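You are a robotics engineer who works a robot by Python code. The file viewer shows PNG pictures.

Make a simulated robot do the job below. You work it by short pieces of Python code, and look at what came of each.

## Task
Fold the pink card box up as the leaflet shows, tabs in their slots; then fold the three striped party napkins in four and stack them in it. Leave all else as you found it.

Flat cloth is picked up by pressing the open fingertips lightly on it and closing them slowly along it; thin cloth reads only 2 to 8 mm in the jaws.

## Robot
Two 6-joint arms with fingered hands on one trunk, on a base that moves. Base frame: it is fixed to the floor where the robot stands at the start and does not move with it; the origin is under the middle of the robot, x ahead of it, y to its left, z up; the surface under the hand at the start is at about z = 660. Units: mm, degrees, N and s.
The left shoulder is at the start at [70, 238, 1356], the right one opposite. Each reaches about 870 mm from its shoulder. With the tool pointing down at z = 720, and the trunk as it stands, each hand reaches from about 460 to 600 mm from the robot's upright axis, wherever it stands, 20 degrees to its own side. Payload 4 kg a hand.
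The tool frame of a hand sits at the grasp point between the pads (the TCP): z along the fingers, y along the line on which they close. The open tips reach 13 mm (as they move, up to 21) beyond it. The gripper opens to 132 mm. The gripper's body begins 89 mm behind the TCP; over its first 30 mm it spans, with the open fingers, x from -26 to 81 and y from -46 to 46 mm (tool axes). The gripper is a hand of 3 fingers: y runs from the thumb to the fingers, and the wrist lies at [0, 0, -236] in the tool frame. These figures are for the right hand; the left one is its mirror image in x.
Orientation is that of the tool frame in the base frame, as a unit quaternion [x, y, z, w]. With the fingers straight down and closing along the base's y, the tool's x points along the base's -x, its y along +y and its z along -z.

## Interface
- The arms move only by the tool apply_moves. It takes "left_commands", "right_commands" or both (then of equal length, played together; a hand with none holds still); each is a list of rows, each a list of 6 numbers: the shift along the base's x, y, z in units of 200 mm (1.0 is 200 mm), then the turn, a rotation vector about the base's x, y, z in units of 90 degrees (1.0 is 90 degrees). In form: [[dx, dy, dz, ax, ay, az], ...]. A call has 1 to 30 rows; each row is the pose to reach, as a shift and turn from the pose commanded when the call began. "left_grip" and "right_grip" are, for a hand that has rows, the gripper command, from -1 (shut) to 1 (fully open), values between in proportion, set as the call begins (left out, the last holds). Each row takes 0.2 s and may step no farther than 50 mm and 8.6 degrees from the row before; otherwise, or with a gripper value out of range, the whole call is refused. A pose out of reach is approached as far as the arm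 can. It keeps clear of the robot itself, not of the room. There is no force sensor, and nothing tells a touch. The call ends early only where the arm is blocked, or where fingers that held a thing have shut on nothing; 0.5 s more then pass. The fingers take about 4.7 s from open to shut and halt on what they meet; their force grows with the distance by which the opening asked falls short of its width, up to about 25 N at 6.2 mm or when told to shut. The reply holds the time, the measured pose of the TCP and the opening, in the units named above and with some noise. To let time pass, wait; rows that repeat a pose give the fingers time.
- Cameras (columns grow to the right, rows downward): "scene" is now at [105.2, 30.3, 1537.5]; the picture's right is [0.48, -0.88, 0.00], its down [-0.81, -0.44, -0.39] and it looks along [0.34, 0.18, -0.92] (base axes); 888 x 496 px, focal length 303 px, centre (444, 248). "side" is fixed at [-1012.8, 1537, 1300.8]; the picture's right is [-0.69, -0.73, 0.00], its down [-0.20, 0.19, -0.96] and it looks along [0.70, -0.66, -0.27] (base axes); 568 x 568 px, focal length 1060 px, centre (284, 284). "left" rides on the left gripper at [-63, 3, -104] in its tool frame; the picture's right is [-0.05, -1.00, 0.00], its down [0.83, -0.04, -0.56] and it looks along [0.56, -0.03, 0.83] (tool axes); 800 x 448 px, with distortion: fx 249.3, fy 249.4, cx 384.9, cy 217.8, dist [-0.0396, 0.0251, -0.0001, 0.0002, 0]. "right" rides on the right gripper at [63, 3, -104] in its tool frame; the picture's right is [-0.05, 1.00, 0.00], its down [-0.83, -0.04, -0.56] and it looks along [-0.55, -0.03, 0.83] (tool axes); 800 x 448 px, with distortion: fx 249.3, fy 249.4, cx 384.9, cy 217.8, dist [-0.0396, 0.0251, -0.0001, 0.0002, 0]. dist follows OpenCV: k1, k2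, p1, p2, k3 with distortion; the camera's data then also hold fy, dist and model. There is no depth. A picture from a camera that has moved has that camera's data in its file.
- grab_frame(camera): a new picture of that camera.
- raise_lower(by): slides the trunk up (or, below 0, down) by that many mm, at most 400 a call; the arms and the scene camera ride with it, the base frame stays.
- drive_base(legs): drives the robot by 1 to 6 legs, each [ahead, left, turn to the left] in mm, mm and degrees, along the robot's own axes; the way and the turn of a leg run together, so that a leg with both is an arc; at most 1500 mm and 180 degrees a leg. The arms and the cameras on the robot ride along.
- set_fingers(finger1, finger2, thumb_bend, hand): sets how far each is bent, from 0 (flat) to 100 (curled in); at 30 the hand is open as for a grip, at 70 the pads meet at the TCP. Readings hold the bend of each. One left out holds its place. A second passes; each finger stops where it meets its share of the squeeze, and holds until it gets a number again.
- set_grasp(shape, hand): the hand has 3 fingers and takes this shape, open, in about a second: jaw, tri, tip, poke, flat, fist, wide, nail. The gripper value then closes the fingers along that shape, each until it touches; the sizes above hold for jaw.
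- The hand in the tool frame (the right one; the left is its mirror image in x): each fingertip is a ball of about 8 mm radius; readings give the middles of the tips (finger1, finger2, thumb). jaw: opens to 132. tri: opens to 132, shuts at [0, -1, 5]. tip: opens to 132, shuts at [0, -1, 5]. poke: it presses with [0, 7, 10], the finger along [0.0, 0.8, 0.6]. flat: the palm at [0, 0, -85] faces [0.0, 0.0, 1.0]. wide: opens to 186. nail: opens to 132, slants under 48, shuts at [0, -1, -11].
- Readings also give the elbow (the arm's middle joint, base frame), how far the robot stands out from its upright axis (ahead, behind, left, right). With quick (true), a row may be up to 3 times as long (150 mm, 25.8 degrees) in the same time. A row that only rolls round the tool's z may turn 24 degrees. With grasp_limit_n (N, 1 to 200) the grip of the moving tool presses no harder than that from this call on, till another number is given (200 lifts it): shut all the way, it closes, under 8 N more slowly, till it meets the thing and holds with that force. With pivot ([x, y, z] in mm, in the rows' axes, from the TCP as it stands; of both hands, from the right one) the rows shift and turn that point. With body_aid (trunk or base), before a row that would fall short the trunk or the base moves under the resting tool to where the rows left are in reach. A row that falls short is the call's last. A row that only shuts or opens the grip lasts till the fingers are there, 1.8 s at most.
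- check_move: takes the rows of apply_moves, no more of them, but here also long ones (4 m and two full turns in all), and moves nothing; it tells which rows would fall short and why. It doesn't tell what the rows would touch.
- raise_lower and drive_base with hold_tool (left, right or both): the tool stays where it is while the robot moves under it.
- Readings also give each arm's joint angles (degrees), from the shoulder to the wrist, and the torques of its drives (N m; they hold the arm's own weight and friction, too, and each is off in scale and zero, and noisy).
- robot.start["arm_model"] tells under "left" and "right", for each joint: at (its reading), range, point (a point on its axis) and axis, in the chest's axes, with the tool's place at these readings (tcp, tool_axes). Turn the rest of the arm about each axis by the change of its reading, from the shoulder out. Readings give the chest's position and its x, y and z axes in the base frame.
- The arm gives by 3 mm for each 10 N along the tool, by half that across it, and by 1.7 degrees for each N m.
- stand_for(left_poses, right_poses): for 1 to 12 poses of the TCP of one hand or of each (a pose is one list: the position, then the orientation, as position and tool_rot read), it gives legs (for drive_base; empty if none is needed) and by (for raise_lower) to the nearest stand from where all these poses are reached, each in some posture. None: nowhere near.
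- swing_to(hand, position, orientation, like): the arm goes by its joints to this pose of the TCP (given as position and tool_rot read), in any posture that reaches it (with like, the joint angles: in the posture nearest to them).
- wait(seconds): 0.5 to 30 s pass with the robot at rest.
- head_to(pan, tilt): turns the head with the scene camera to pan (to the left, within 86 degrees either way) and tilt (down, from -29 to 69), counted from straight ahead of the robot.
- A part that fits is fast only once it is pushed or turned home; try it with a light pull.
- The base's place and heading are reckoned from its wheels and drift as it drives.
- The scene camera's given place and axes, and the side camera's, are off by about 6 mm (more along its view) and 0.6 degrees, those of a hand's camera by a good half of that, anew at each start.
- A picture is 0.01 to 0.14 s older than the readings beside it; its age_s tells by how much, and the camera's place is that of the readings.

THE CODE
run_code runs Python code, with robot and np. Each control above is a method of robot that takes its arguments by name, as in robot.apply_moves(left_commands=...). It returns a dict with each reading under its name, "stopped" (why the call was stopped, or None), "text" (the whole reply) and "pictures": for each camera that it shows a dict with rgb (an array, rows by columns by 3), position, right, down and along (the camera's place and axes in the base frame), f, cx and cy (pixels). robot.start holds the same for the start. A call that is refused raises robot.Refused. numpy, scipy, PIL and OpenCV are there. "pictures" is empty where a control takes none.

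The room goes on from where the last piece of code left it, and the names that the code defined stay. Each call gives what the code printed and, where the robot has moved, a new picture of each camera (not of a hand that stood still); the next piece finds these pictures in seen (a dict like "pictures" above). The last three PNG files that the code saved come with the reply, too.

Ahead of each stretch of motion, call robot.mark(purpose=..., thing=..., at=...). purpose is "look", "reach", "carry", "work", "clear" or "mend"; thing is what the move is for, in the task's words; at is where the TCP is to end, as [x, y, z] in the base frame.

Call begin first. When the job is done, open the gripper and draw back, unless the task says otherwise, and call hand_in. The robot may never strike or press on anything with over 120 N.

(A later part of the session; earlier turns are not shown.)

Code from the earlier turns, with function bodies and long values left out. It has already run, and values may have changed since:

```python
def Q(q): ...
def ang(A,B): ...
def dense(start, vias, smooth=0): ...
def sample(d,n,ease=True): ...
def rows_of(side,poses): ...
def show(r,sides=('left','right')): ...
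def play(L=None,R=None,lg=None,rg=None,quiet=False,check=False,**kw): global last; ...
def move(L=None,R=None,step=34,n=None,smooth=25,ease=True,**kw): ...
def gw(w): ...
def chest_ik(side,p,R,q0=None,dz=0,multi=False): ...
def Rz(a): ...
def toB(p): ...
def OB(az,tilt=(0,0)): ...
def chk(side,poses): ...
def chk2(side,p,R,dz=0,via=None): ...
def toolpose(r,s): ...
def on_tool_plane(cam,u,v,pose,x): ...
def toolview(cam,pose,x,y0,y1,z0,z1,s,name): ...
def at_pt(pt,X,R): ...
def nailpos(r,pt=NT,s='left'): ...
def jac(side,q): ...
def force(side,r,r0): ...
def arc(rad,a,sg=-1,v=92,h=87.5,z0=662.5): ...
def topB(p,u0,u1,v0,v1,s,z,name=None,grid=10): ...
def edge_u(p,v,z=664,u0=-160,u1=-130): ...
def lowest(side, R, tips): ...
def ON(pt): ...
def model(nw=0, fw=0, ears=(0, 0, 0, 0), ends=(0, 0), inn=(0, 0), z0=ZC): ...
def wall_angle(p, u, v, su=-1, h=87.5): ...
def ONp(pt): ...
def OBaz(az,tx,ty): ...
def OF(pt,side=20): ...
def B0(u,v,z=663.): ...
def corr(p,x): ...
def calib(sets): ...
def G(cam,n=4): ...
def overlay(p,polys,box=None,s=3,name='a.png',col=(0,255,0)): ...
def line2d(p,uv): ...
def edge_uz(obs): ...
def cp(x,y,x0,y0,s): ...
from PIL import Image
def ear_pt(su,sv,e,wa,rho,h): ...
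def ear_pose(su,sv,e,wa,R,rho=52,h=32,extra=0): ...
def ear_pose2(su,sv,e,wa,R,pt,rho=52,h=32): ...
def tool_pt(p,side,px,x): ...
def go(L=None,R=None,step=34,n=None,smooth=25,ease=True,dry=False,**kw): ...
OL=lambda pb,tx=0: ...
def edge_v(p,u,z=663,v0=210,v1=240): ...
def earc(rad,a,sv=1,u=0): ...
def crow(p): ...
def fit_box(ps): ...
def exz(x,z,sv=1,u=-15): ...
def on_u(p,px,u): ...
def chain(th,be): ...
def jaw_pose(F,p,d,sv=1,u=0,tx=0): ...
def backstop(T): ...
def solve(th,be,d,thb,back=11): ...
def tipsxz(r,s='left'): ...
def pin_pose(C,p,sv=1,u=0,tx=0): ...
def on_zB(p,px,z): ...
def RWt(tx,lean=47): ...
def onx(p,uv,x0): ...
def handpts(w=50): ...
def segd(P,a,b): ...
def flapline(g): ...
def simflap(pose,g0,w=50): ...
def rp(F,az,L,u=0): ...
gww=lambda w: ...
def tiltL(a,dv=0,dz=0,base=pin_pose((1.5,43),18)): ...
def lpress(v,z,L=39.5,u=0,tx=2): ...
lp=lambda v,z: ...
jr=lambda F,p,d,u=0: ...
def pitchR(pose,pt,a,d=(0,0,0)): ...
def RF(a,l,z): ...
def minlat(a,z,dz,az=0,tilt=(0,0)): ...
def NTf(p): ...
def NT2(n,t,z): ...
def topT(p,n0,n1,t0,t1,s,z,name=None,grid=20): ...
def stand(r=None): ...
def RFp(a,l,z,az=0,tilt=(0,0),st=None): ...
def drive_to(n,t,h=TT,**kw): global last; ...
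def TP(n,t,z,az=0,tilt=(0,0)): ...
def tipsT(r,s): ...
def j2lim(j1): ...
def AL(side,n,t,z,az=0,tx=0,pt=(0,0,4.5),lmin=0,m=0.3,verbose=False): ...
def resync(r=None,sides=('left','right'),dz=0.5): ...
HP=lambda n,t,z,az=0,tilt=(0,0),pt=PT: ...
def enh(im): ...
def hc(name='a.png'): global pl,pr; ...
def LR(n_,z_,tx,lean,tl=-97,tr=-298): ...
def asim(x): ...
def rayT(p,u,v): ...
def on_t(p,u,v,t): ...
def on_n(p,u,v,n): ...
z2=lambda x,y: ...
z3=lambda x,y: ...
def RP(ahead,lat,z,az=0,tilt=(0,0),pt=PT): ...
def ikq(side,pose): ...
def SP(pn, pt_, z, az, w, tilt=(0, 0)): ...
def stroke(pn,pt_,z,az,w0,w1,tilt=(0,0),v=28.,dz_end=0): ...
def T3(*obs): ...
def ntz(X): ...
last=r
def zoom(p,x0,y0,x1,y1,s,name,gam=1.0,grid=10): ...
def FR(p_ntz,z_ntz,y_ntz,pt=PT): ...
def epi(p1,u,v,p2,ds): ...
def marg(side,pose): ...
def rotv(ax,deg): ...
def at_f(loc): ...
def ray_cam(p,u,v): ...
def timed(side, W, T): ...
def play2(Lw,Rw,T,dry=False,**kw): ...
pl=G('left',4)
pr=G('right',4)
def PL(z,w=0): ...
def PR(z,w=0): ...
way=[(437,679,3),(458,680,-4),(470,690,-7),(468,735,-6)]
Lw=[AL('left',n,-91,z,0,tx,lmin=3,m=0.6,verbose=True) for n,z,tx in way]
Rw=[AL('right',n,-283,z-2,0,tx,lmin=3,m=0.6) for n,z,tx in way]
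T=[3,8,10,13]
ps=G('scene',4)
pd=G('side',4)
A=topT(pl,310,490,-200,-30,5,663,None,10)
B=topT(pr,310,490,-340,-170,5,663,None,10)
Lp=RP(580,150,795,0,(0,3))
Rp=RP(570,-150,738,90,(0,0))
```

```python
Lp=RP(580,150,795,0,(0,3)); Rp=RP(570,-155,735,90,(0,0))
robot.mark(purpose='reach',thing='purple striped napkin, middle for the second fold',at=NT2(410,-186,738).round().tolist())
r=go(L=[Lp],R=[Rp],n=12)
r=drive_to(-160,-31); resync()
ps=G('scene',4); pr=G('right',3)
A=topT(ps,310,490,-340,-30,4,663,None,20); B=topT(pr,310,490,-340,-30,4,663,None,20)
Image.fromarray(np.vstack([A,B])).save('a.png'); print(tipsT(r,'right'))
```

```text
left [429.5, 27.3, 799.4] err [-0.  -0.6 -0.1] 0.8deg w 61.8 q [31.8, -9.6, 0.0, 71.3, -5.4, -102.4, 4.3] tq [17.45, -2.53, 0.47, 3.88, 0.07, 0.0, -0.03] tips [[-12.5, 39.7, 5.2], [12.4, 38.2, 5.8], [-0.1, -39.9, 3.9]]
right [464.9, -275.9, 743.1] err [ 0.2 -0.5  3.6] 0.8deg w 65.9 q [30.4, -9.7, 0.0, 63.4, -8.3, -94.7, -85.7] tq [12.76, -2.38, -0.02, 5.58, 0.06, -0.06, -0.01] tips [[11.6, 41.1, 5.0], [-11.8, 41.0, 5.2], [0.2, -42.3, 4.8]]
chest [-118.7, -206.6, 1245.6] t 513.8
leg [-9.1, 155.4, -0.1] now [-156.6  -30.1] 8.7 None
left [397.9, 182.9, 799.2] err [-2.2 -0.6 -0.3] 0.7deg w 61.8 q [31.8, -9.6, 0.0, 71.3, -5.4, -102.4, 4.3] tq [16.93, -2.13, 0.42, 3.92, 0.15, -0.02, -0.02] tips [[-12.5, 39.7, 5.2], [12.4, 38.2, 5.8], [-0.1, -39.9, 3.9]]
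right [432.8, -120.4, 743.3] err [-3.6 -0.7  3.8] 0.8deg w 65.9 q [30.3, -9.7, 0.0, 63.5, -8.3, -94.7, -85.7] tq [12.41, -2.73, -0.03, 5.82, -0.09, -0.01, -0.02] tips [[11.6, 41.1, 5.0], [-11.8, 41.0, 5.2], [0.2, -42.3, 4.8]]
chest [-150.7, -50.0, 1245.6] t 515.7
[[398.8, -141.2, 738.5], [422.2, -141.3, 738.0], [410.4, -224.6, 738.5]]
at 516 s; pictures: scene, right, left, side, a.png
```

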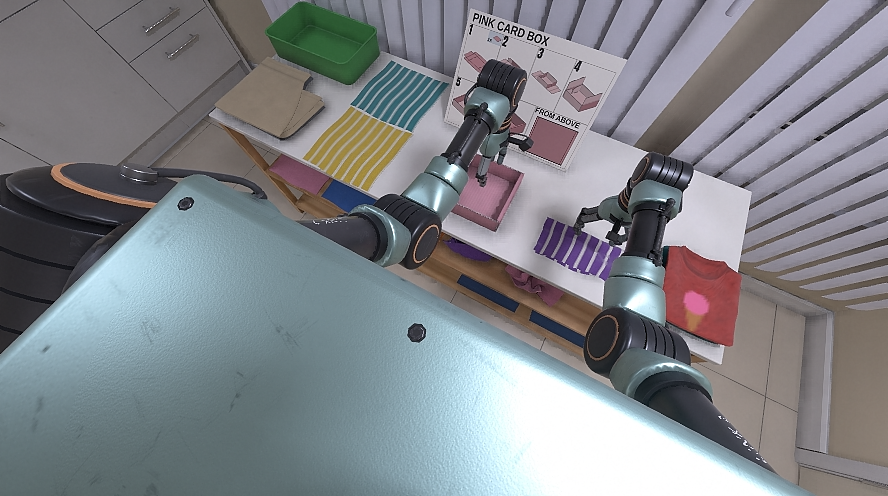

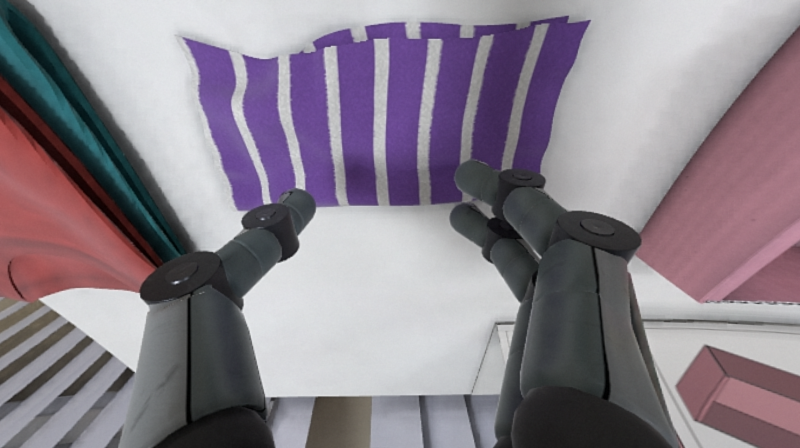

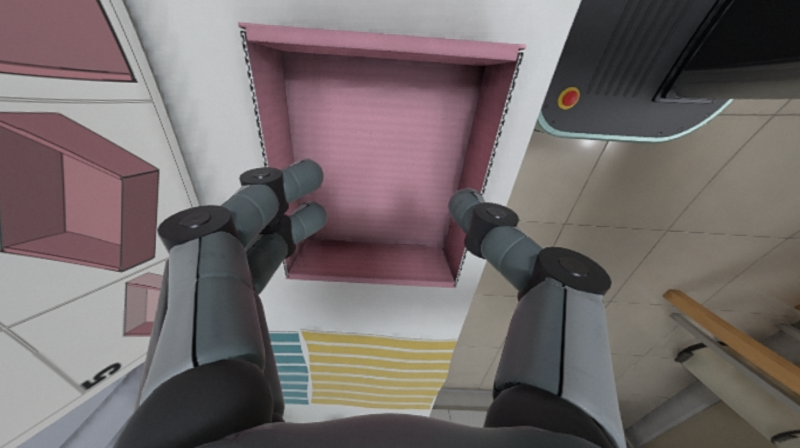

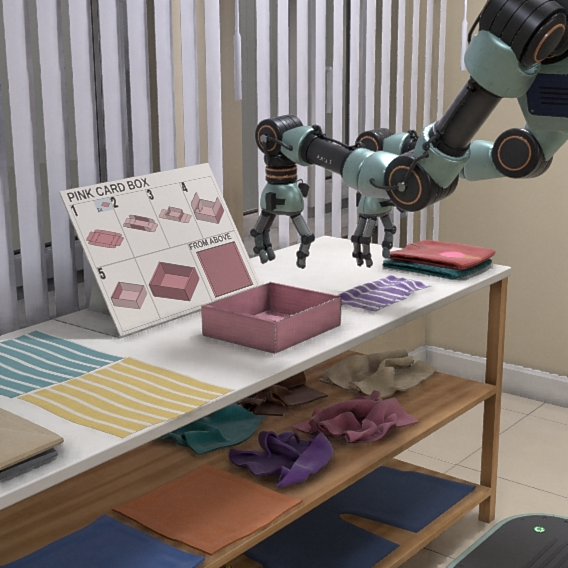

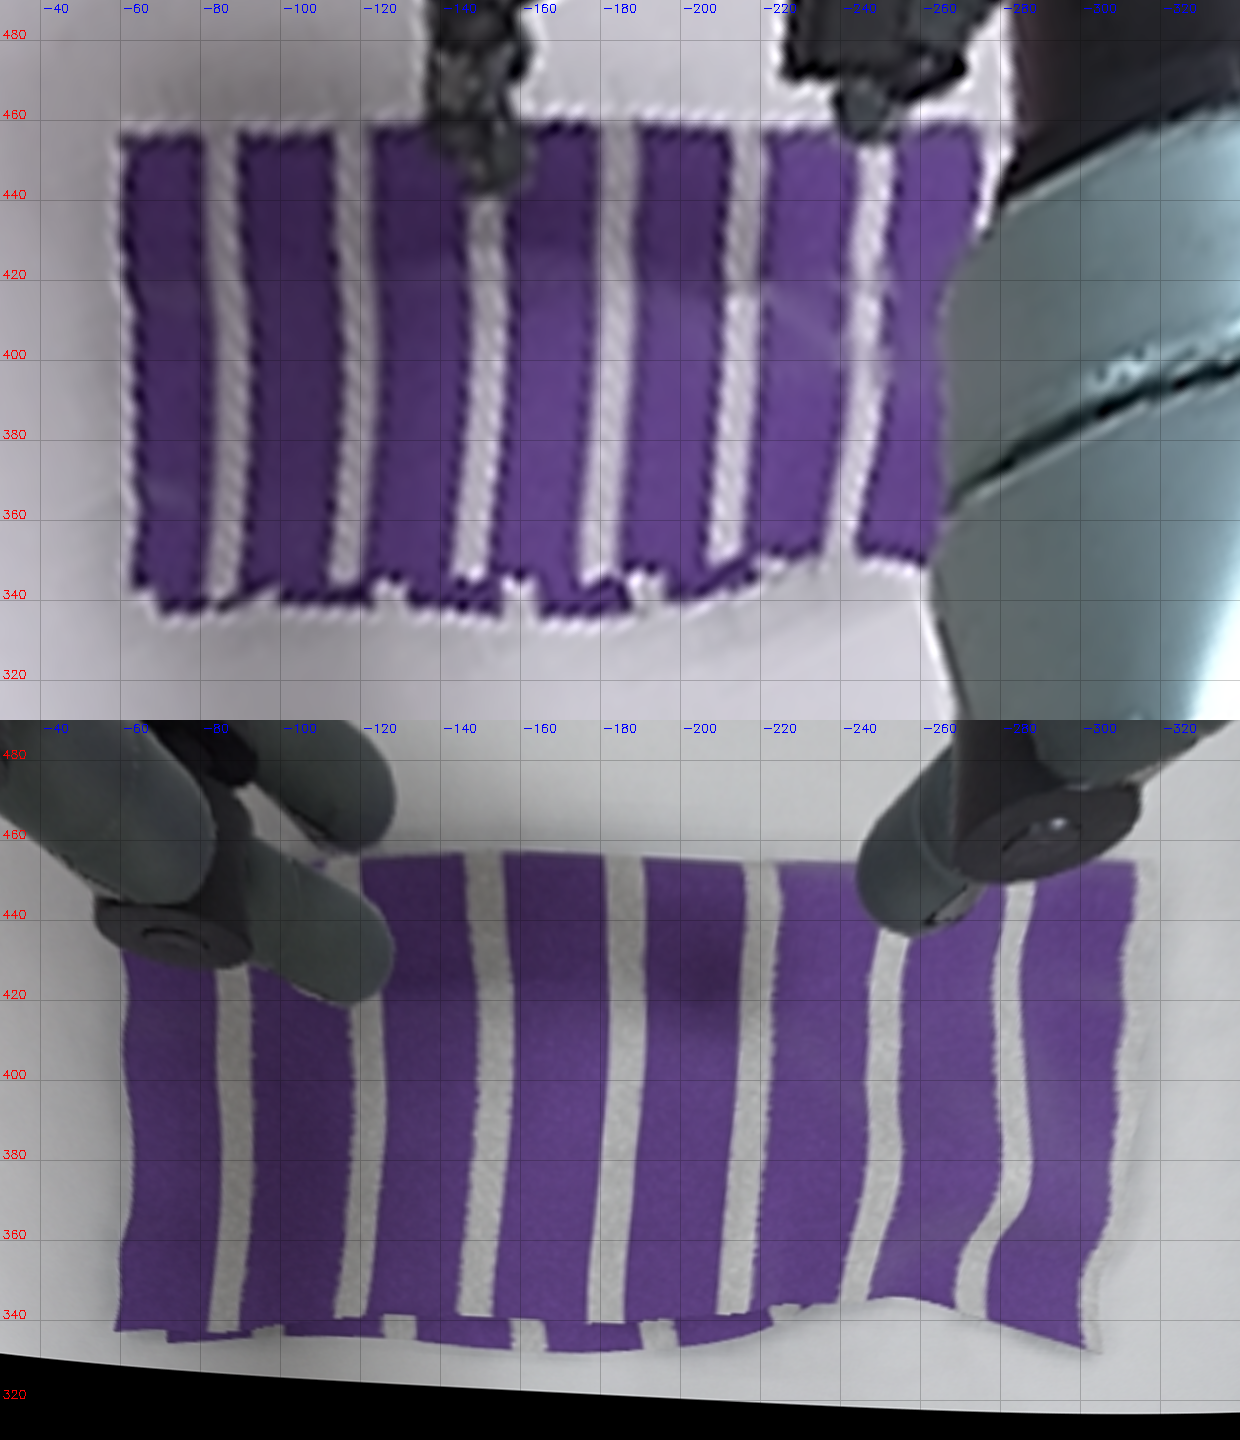

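```python
pl=G('left',3)
Image.fromarray(np.hstack([topT(pl,310,540,30,280,3,722,None,20),topT(pl,310,540,30,280,3,663,None,20)])).save('b.png')
r0=last
P1=HP(408,-186,690,90,(0,0)); P2=HP(408,-186,668.0,90,(0,0))
robot.mark(purpose='reach',thing='purple striped napkin, middle for the second fold',at=P2[0].round().tolist())
r=play2(None,[P1,P2],[3,6])
print(tipsT(r,'right'),force('right',r,r0)); pr=G('right',2); zoom(pr,150,0,650,330,3,'a.png',grid=0);
```

```text
right [430.9, -125.6, 676.2] err [ 0.1 -1.2  3.7] 0.8deg w 65.9 q [32.0, -8.2, 0.0, 48.8, -6.8, -81.7, -84.6] tq [12.43, -1.68, -0.26, 5.24, 0.0, 0.09, -0.06] tips [[11.6, 41.1, 5.0], [-11.8, 41.0, 5.2], [0.2, -42.3, 4.8]]
chest [-150.7, -51.3, 1245.7] t 517.3
[[396.3, -146.1, 671.4], [419.7, -146.2, 670.9], [407.6, -229.5, 671.4]] [-0.8  1.1  1.5]
at 517 s; pictures: scene, right, side, b.png, a.png
```

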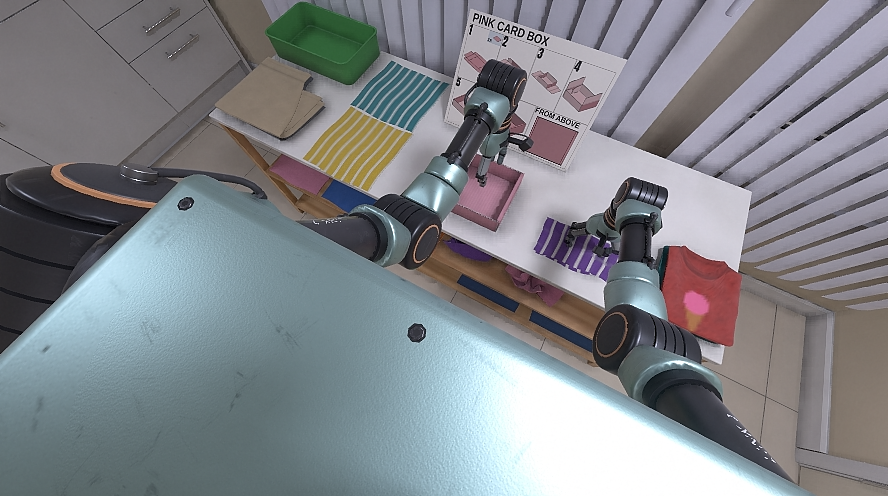

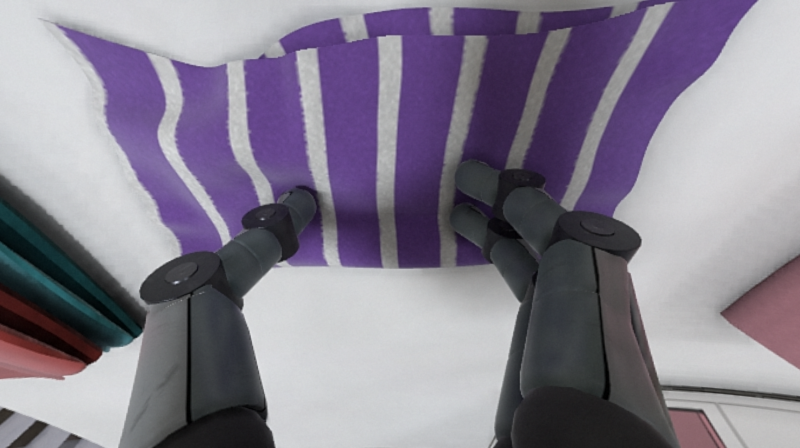

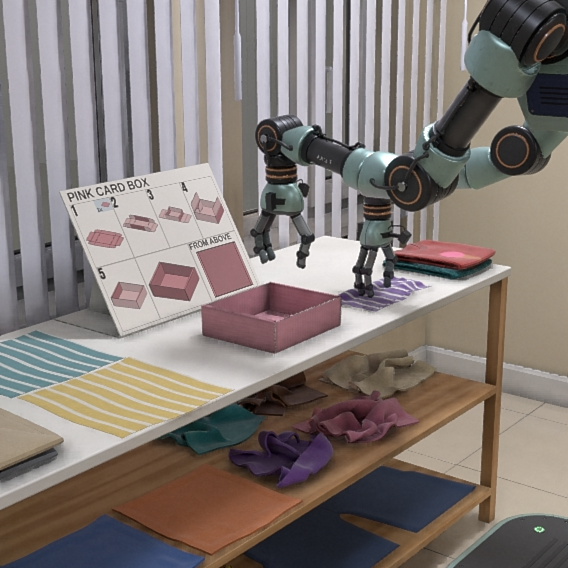

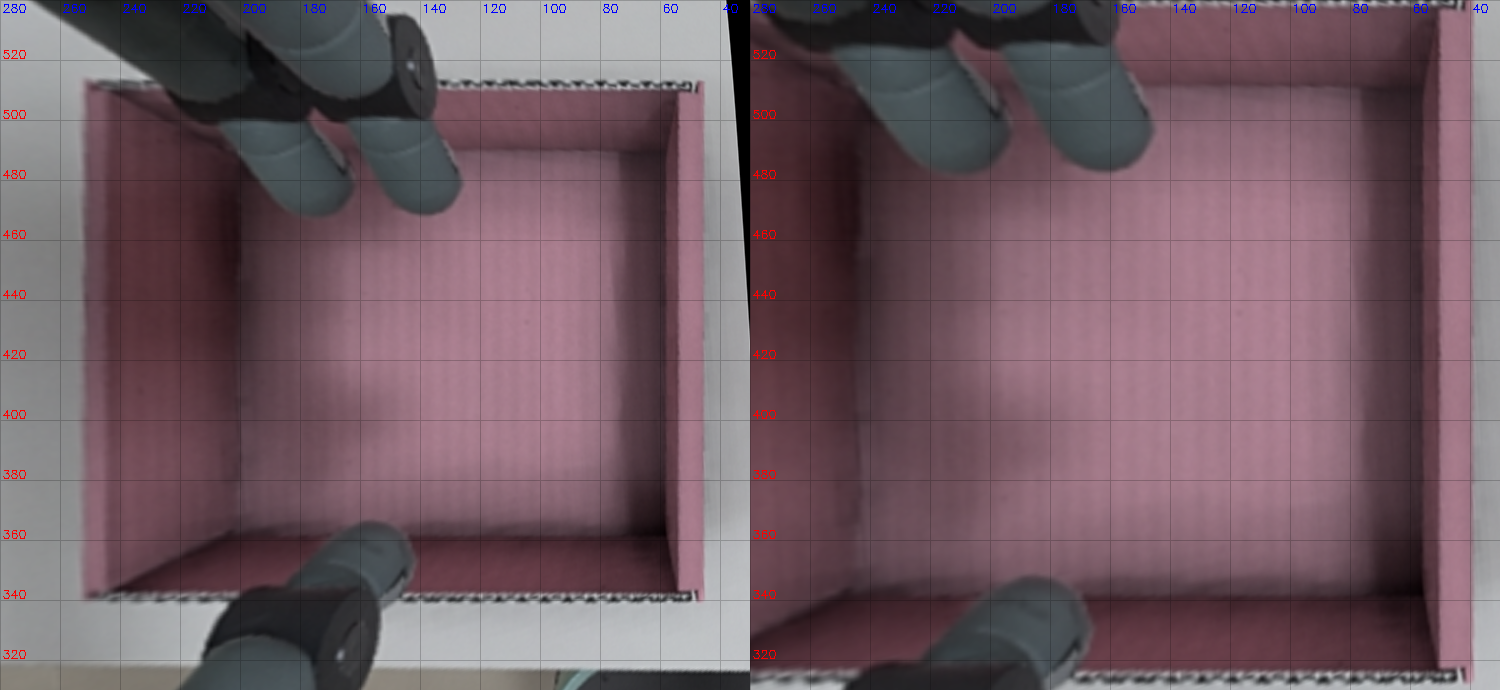

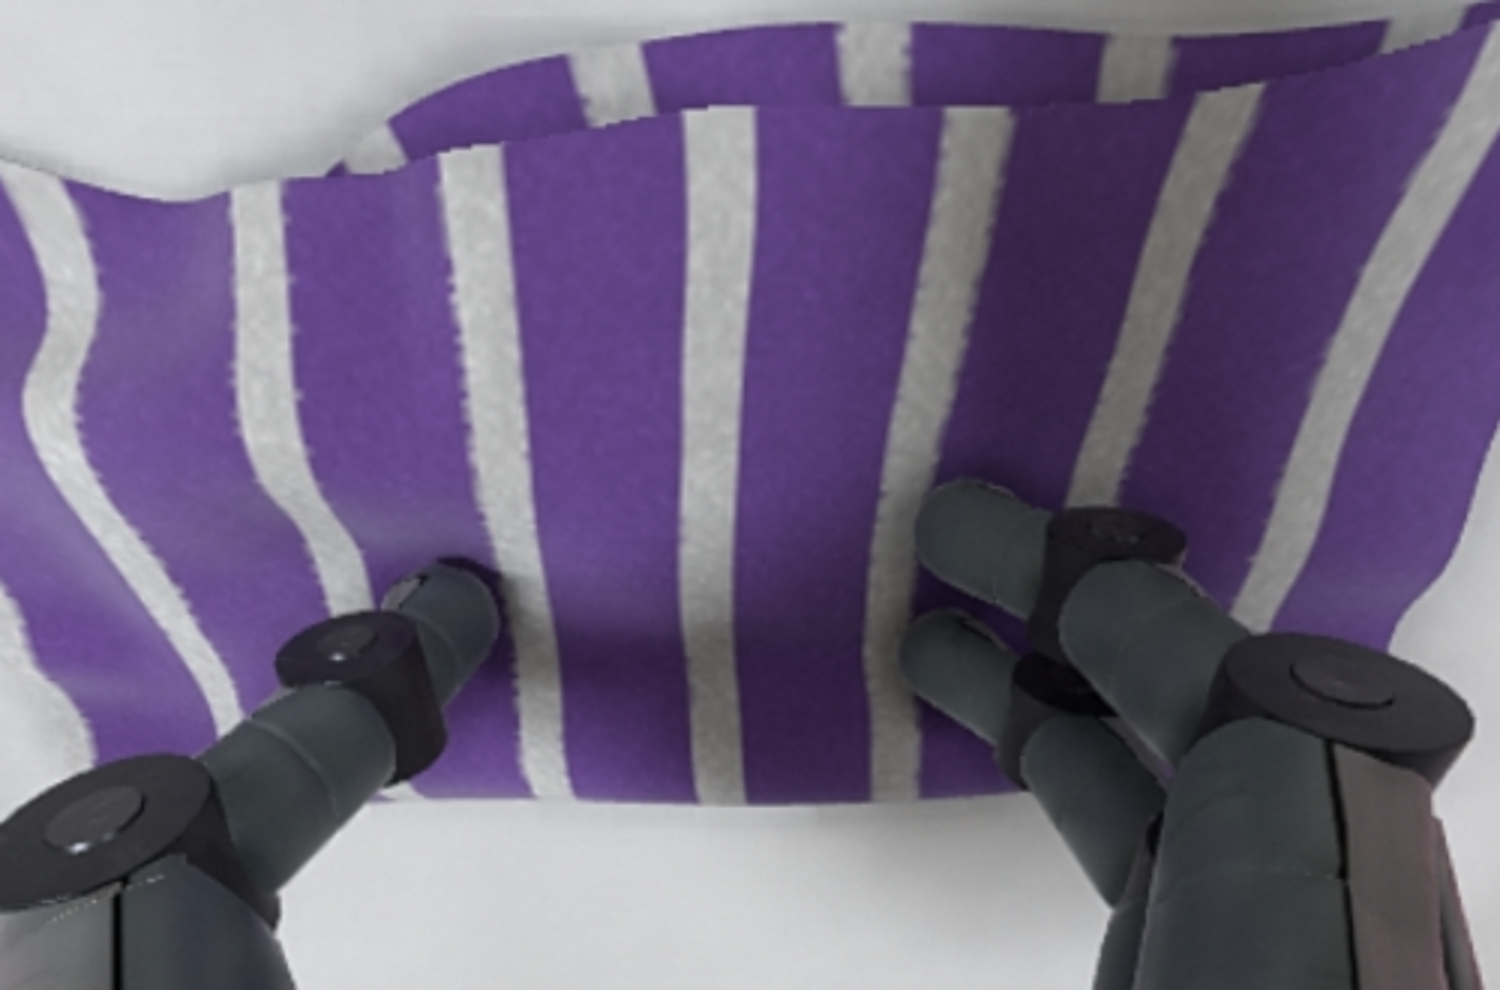

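```python
P2=HP(408,-186,667.3,90,(0,0))
robot.mark(purpose='work',thing='purple striped napkin: pinch for the second fold',at=P2[0].round().tolist())
r=play(R=[P2]*3,rg=gww(30),grasp_limit_n=10)
print(tipsT(r,'right'),force('right',r,r0)); pr=G('right',2); zoom(pr,150,0,650,330,3,'a.png',grid=0);
pd=G('side',4); zoom(pd,320,230,460,330,8,'b.png');
```

```text
right [431.0, -125.7, 675.2] err [ 0.2 -1.3  3.4] 0.8deg w 22.4 q [32.0, -8.2, 0.0, 48.5, -6.9, -81.5, -84.5] tq [12.6, -2.57, 0.06, 5.99, 0.03, -0.08, 0.0] tips [[12.4, 16.2, 2.9], [-11.9, 16.5, 3.6], [0.5, -17.7, 3.2]]
chest [-150.5, -51.3, 1245.6] t 519.1
[[395.6, -171.1, 672.5], [419.9, -170.8, 671.5], [407.5, -205.0, 672.0]] [ 0.2  0.2 -0.7]
at 519 s; pictures: scene, right, side, a.png, b.png
```

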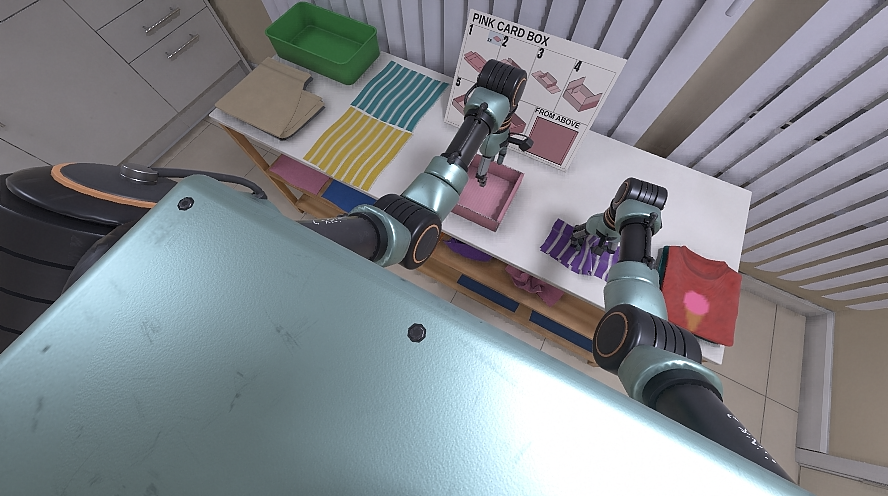

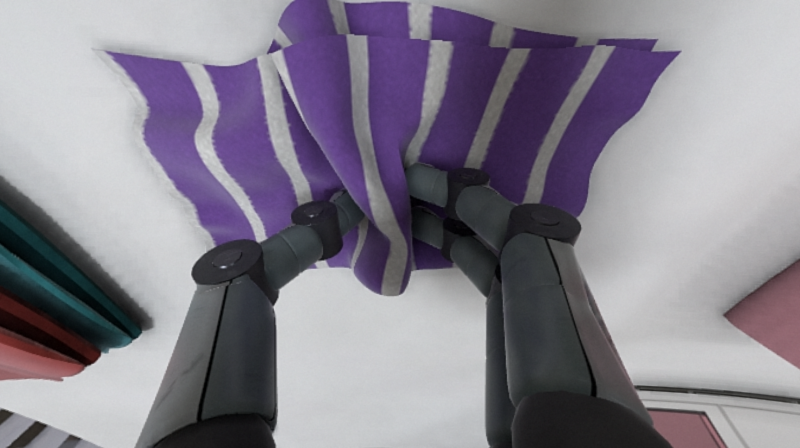

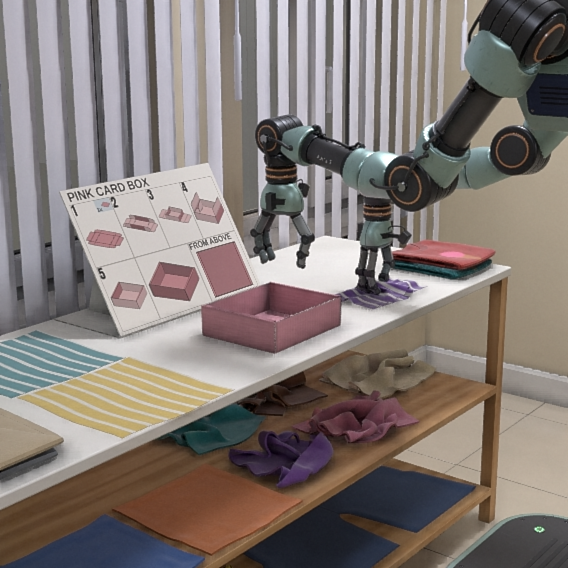

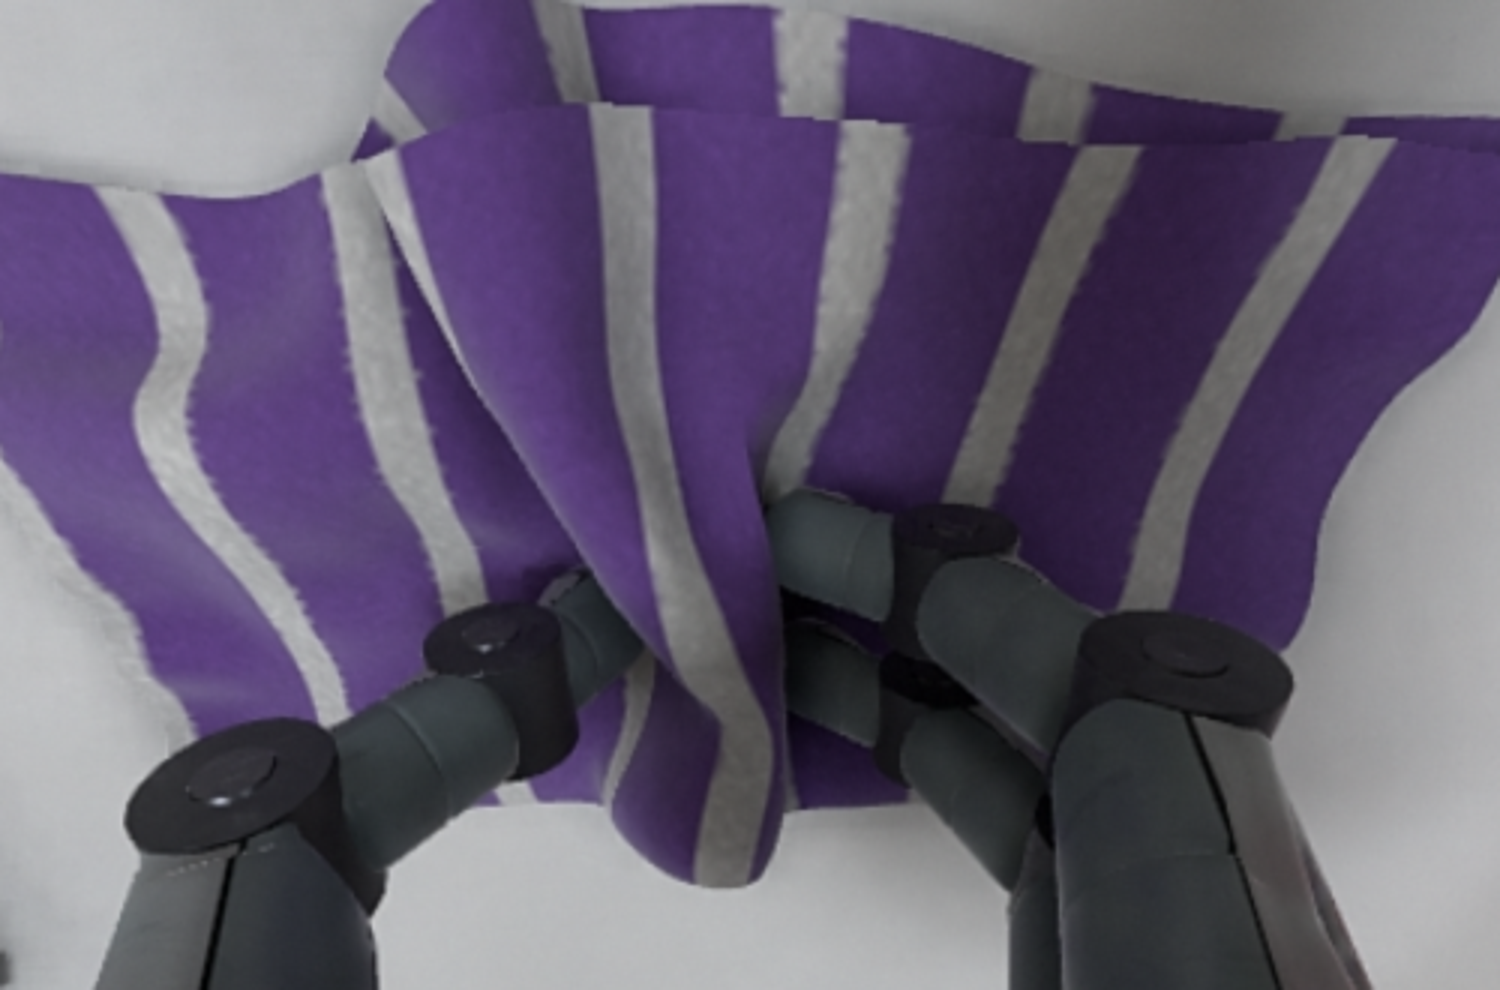

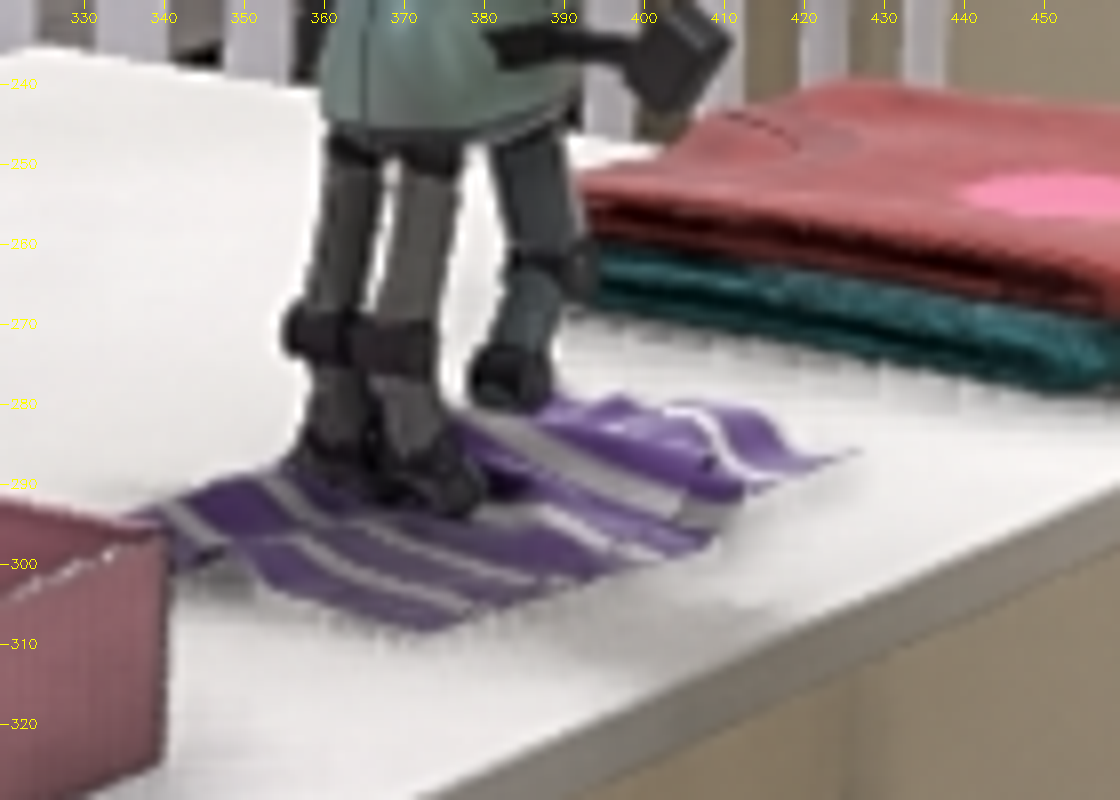

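```python
r=play(R=[P2]*3,rg=-1,grasp_limit_n=10)
print(tipsT(r,'right'))
W=[HP(408,-186,720,90,(0,-1)),HP(412,-186,800,90,(-2,-3)),HP(420,-186,848,90,(-5,-5))]
print([marg('right',w) for w in W])
robot.mark(purpose='carry',thing='purple striped napkin',at=W[-1][0].round().tolist())
r=play2(None,W,[4,8,11])
pr=G('right',2); zoom(pr,150,0,650,330,3,'a.png',grid=0);
pd=G('side',4); zoom(pd,310,170,460,320,8,'b.png');
ps=G('scene',4); zoom(ps,520,170,660,290,8,'c.png');
```

```text
right [431.0, -125.5, 675.4] err [ 0.2 -1.1  3.6] 0.8deg w 8.1 q [32.0, -8.2, 0.0, 48.5, -6.9, -81.5, -84.5] tq [12.51, -2.61, 0.05, 6.18, 0.0, -0.12, -0.04] tips [[11.3, 9.7, 4.4], [-12.5, 9.1, 3.8], [-0.4, -6.8, 2.0]]
chest [-150.6, -51.3, 1245.6] t 520.5
[[396.7, -177.4, 671.2], [420.5, -178.0, 671.4], [408.4, -193.9, 673.4]]
[(0.0, 2.8, [30.0, -9.0, 0.0, 61.0, -7.0, -91.0, -86.0]), (0.0, 2.3, [29.0, -9.0, 0.0, 76.0, -5.0, -103.0, -87.0]), (0.0, 3.1, [31.0, -9.0, 0.0, 83.0, -3.0, -108.0, -87.0])]
right [442.6, -124.2, 856.2] err [ 0.3 -1.1  3.7] 0.8deg w 5.1 q [31.0, -8.5, 0.0, 83.3, -2.7, -109.7, -86.7] tq [13.18, -2.67, -0.18, 5.57, 0.13, -0.06, 0.0] tips [[11.4, 8.1, 3.2], [-12.5, 9.1, 3.8], [0.4, -6.5, 2.3]]
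chest [-150.5, -51.4, 1245.6] t 523.4
at 524 s; pictures: scene, right, side, a.png, b.png, c.png
```

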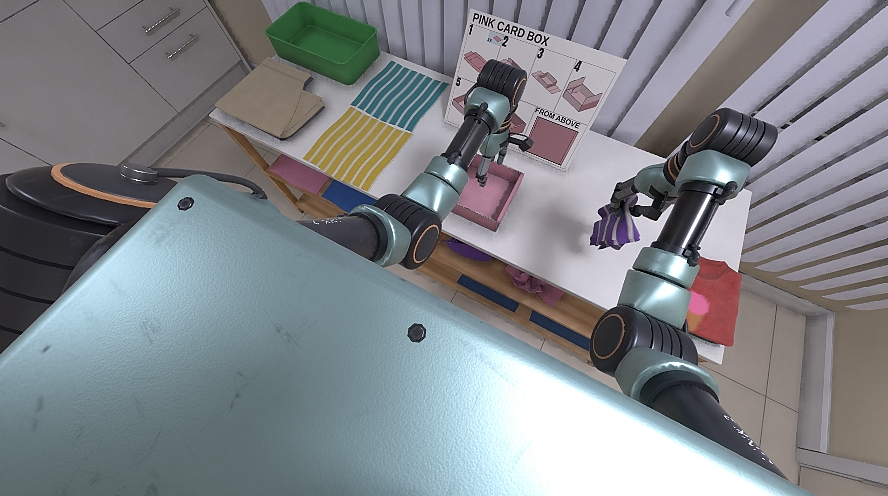

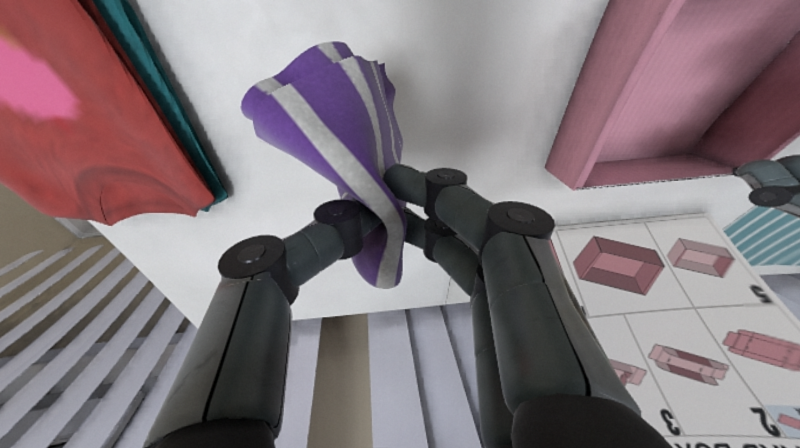

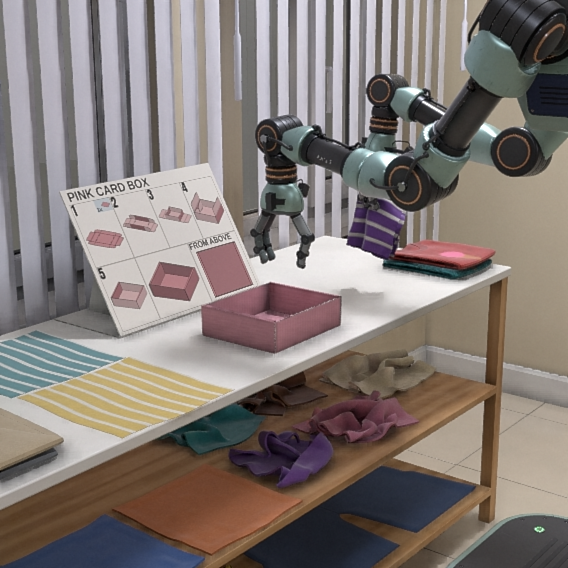

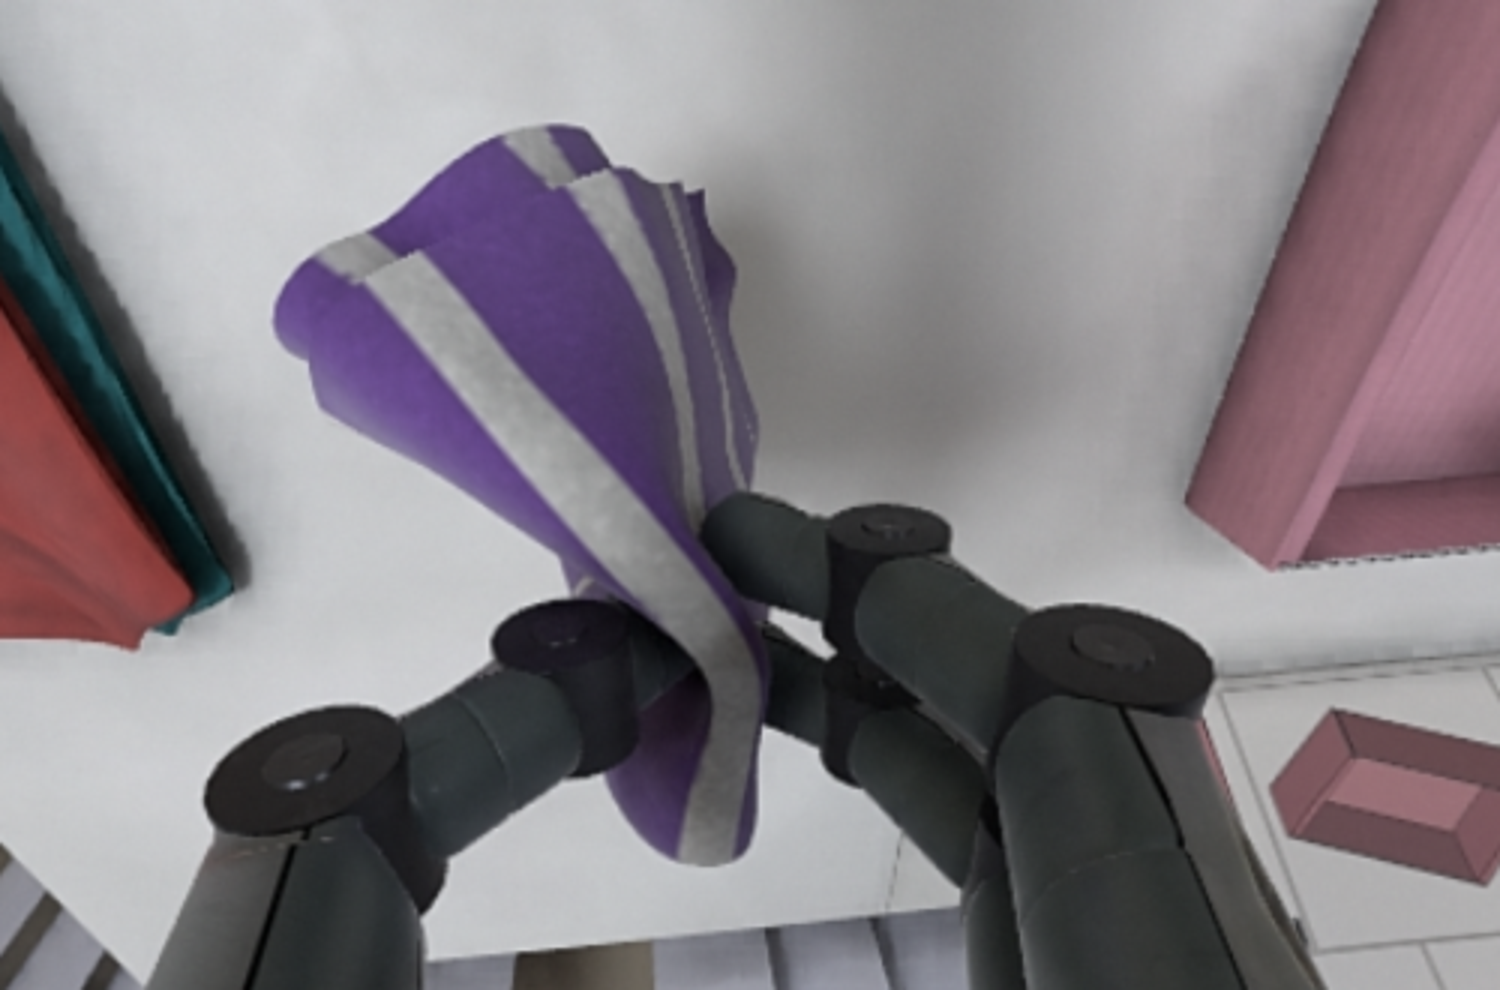

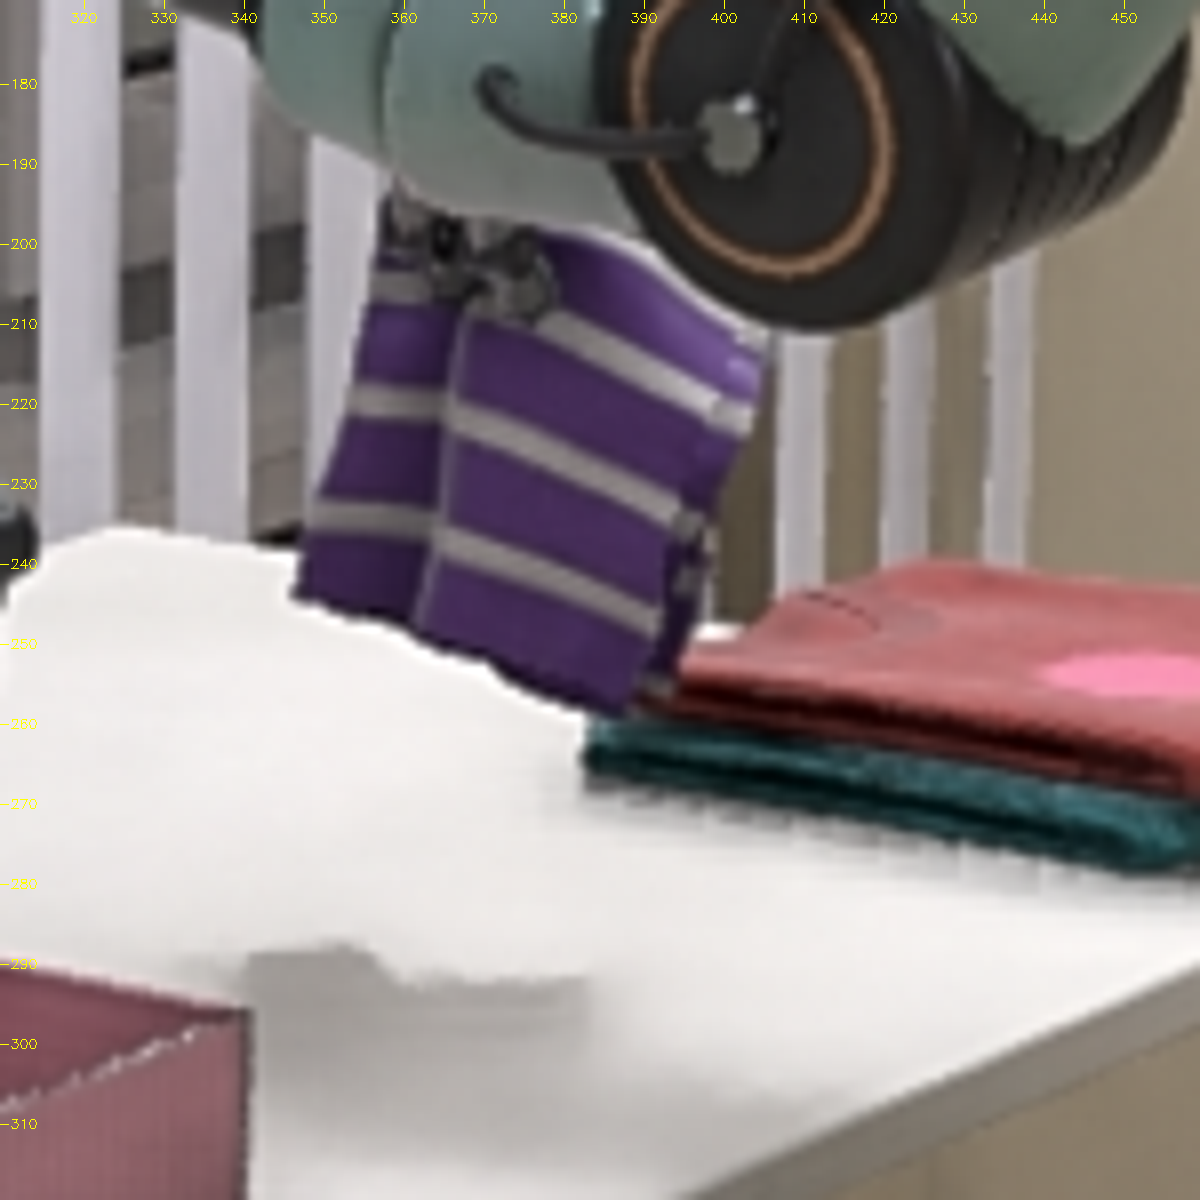

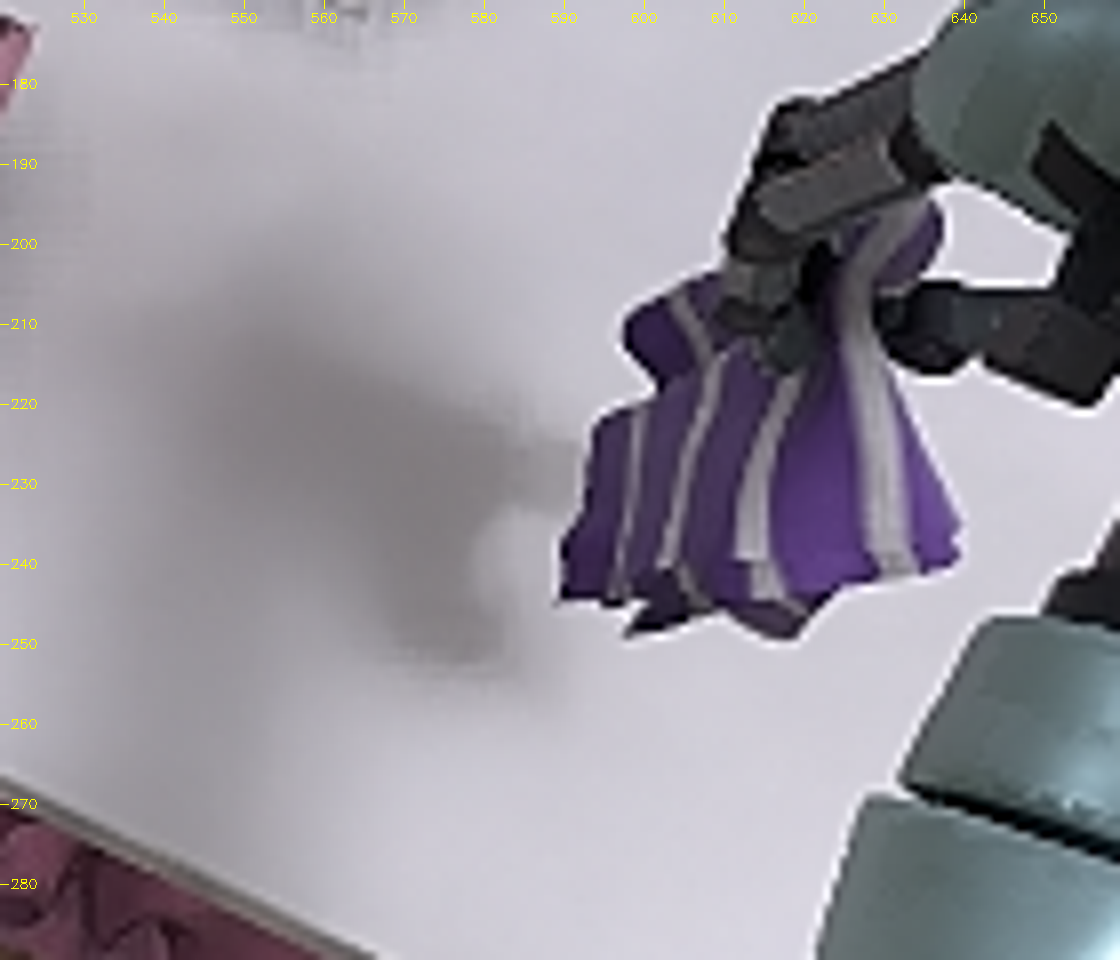

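```python
print(tipsT(r,'right'))
for nm,o in dict(nearcorner=((pd,388,258.5),(ps,589.3,244.8)),nearridge=((pd,405,212),(ps,632,241)),farcorner=((pd,346,244),(ps,597.5,211)),wavebottom=((pd,361.5,249),(ps,594,222))).items():
    X,e=T3(*o); print(nm,ntz(X) if 'ntz' in globals() else X,e)
for t in(-165,-186): print(t,on_t(pd,388,258.5,t),on_t(pd,346,244,t))
pl=G('left',3); Image.fromarray(pl['rgb']).save('a.png')
```

```text
[[408.6, -179.1, 852.9], [432.5, -178.2, 854.2], [419.5, -193.8, 853.3]]
nearcorner [ 377.7 -175.   743. ] [array([-0.1, -0. ]), array([-0. ,  0.1])]
nearridge [ 372.1 -229.5  834.8] [array([-0.1, -0.1]), array([-0. ,  0.2])]
farcorner [ 469.7 -158.2  762.3] [array([1.5, 1. ]), array([ 0.2, -1.5])]
wavebottom [ 435.4 -162.   757.2] [array([0.3, 0.2]), array([ 0. , -0.3])]
-165 [ 371.1 -165.   746. ] [ 478.3 -165.   761.8]
-186 [ 384.2 -186.   739.6] [ 492.6 -186.   755.7]
at 524 s; pictures: a.png
```

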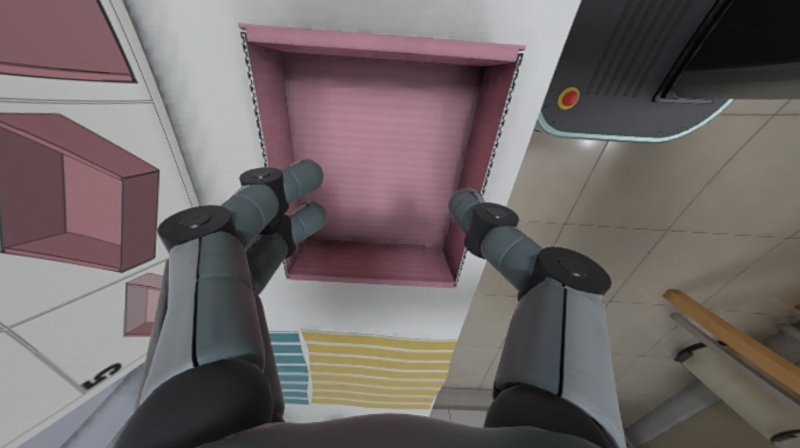

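```python
import cv2
def toolpt(u,v,x):
    K=np.array([[249.3,0,384.9],[0,249.4,217.8],[0,0,1]]); a=cv2.undistortPoints(np.array([[[u,v]]],float),K,np.array([-0.0396,0.0251,-0.0001,0.0002,0]))[0,0]
    d=a[0]*np.array([-0.05,1,0])+a[1]*np.array([-0.83,-0.04,-0.56])+np.array([-0.55,-0.03,0.83]); o=np.array([63,3,-104.])
    return (o+d*(x-o[0])/d[0]).round(1)
for w,mid,dist,tip in [(66,(181,272),(265,213),(299,204)),(22,(231,258),(313,210),(343,205)),(5,(251,254),(336,209),None)]:
    print(w,'mid',toolpt(*mid,10),'distal',toolpt(*dist,9),tip and toolpt(*tip,0))
print('finger1 mid',toolpt(598,226,22),toolpt(545,216,22),toolpt(521,215,22))
```

```text
66 mid [ 10.  -63.7 -49.9] distal [  9.  -51.5 -14.9] [  0.  -45.4   7.5]
22 mid [ 10.  -50.6 -44.2] distal [  9.  -30.7 -14.2] [  0.  -21.8   4.4]
5 mid [ 10.  -44.6 -42.5] distal [  9.  -20.8 -14.2] None
finger1 mid [ 22.   58.2 -50.5] [ 22.   47.1 -44.7] [ 22.   40.6 -43.6]
at 524 s; pictures: none, as the robot has not moved
```

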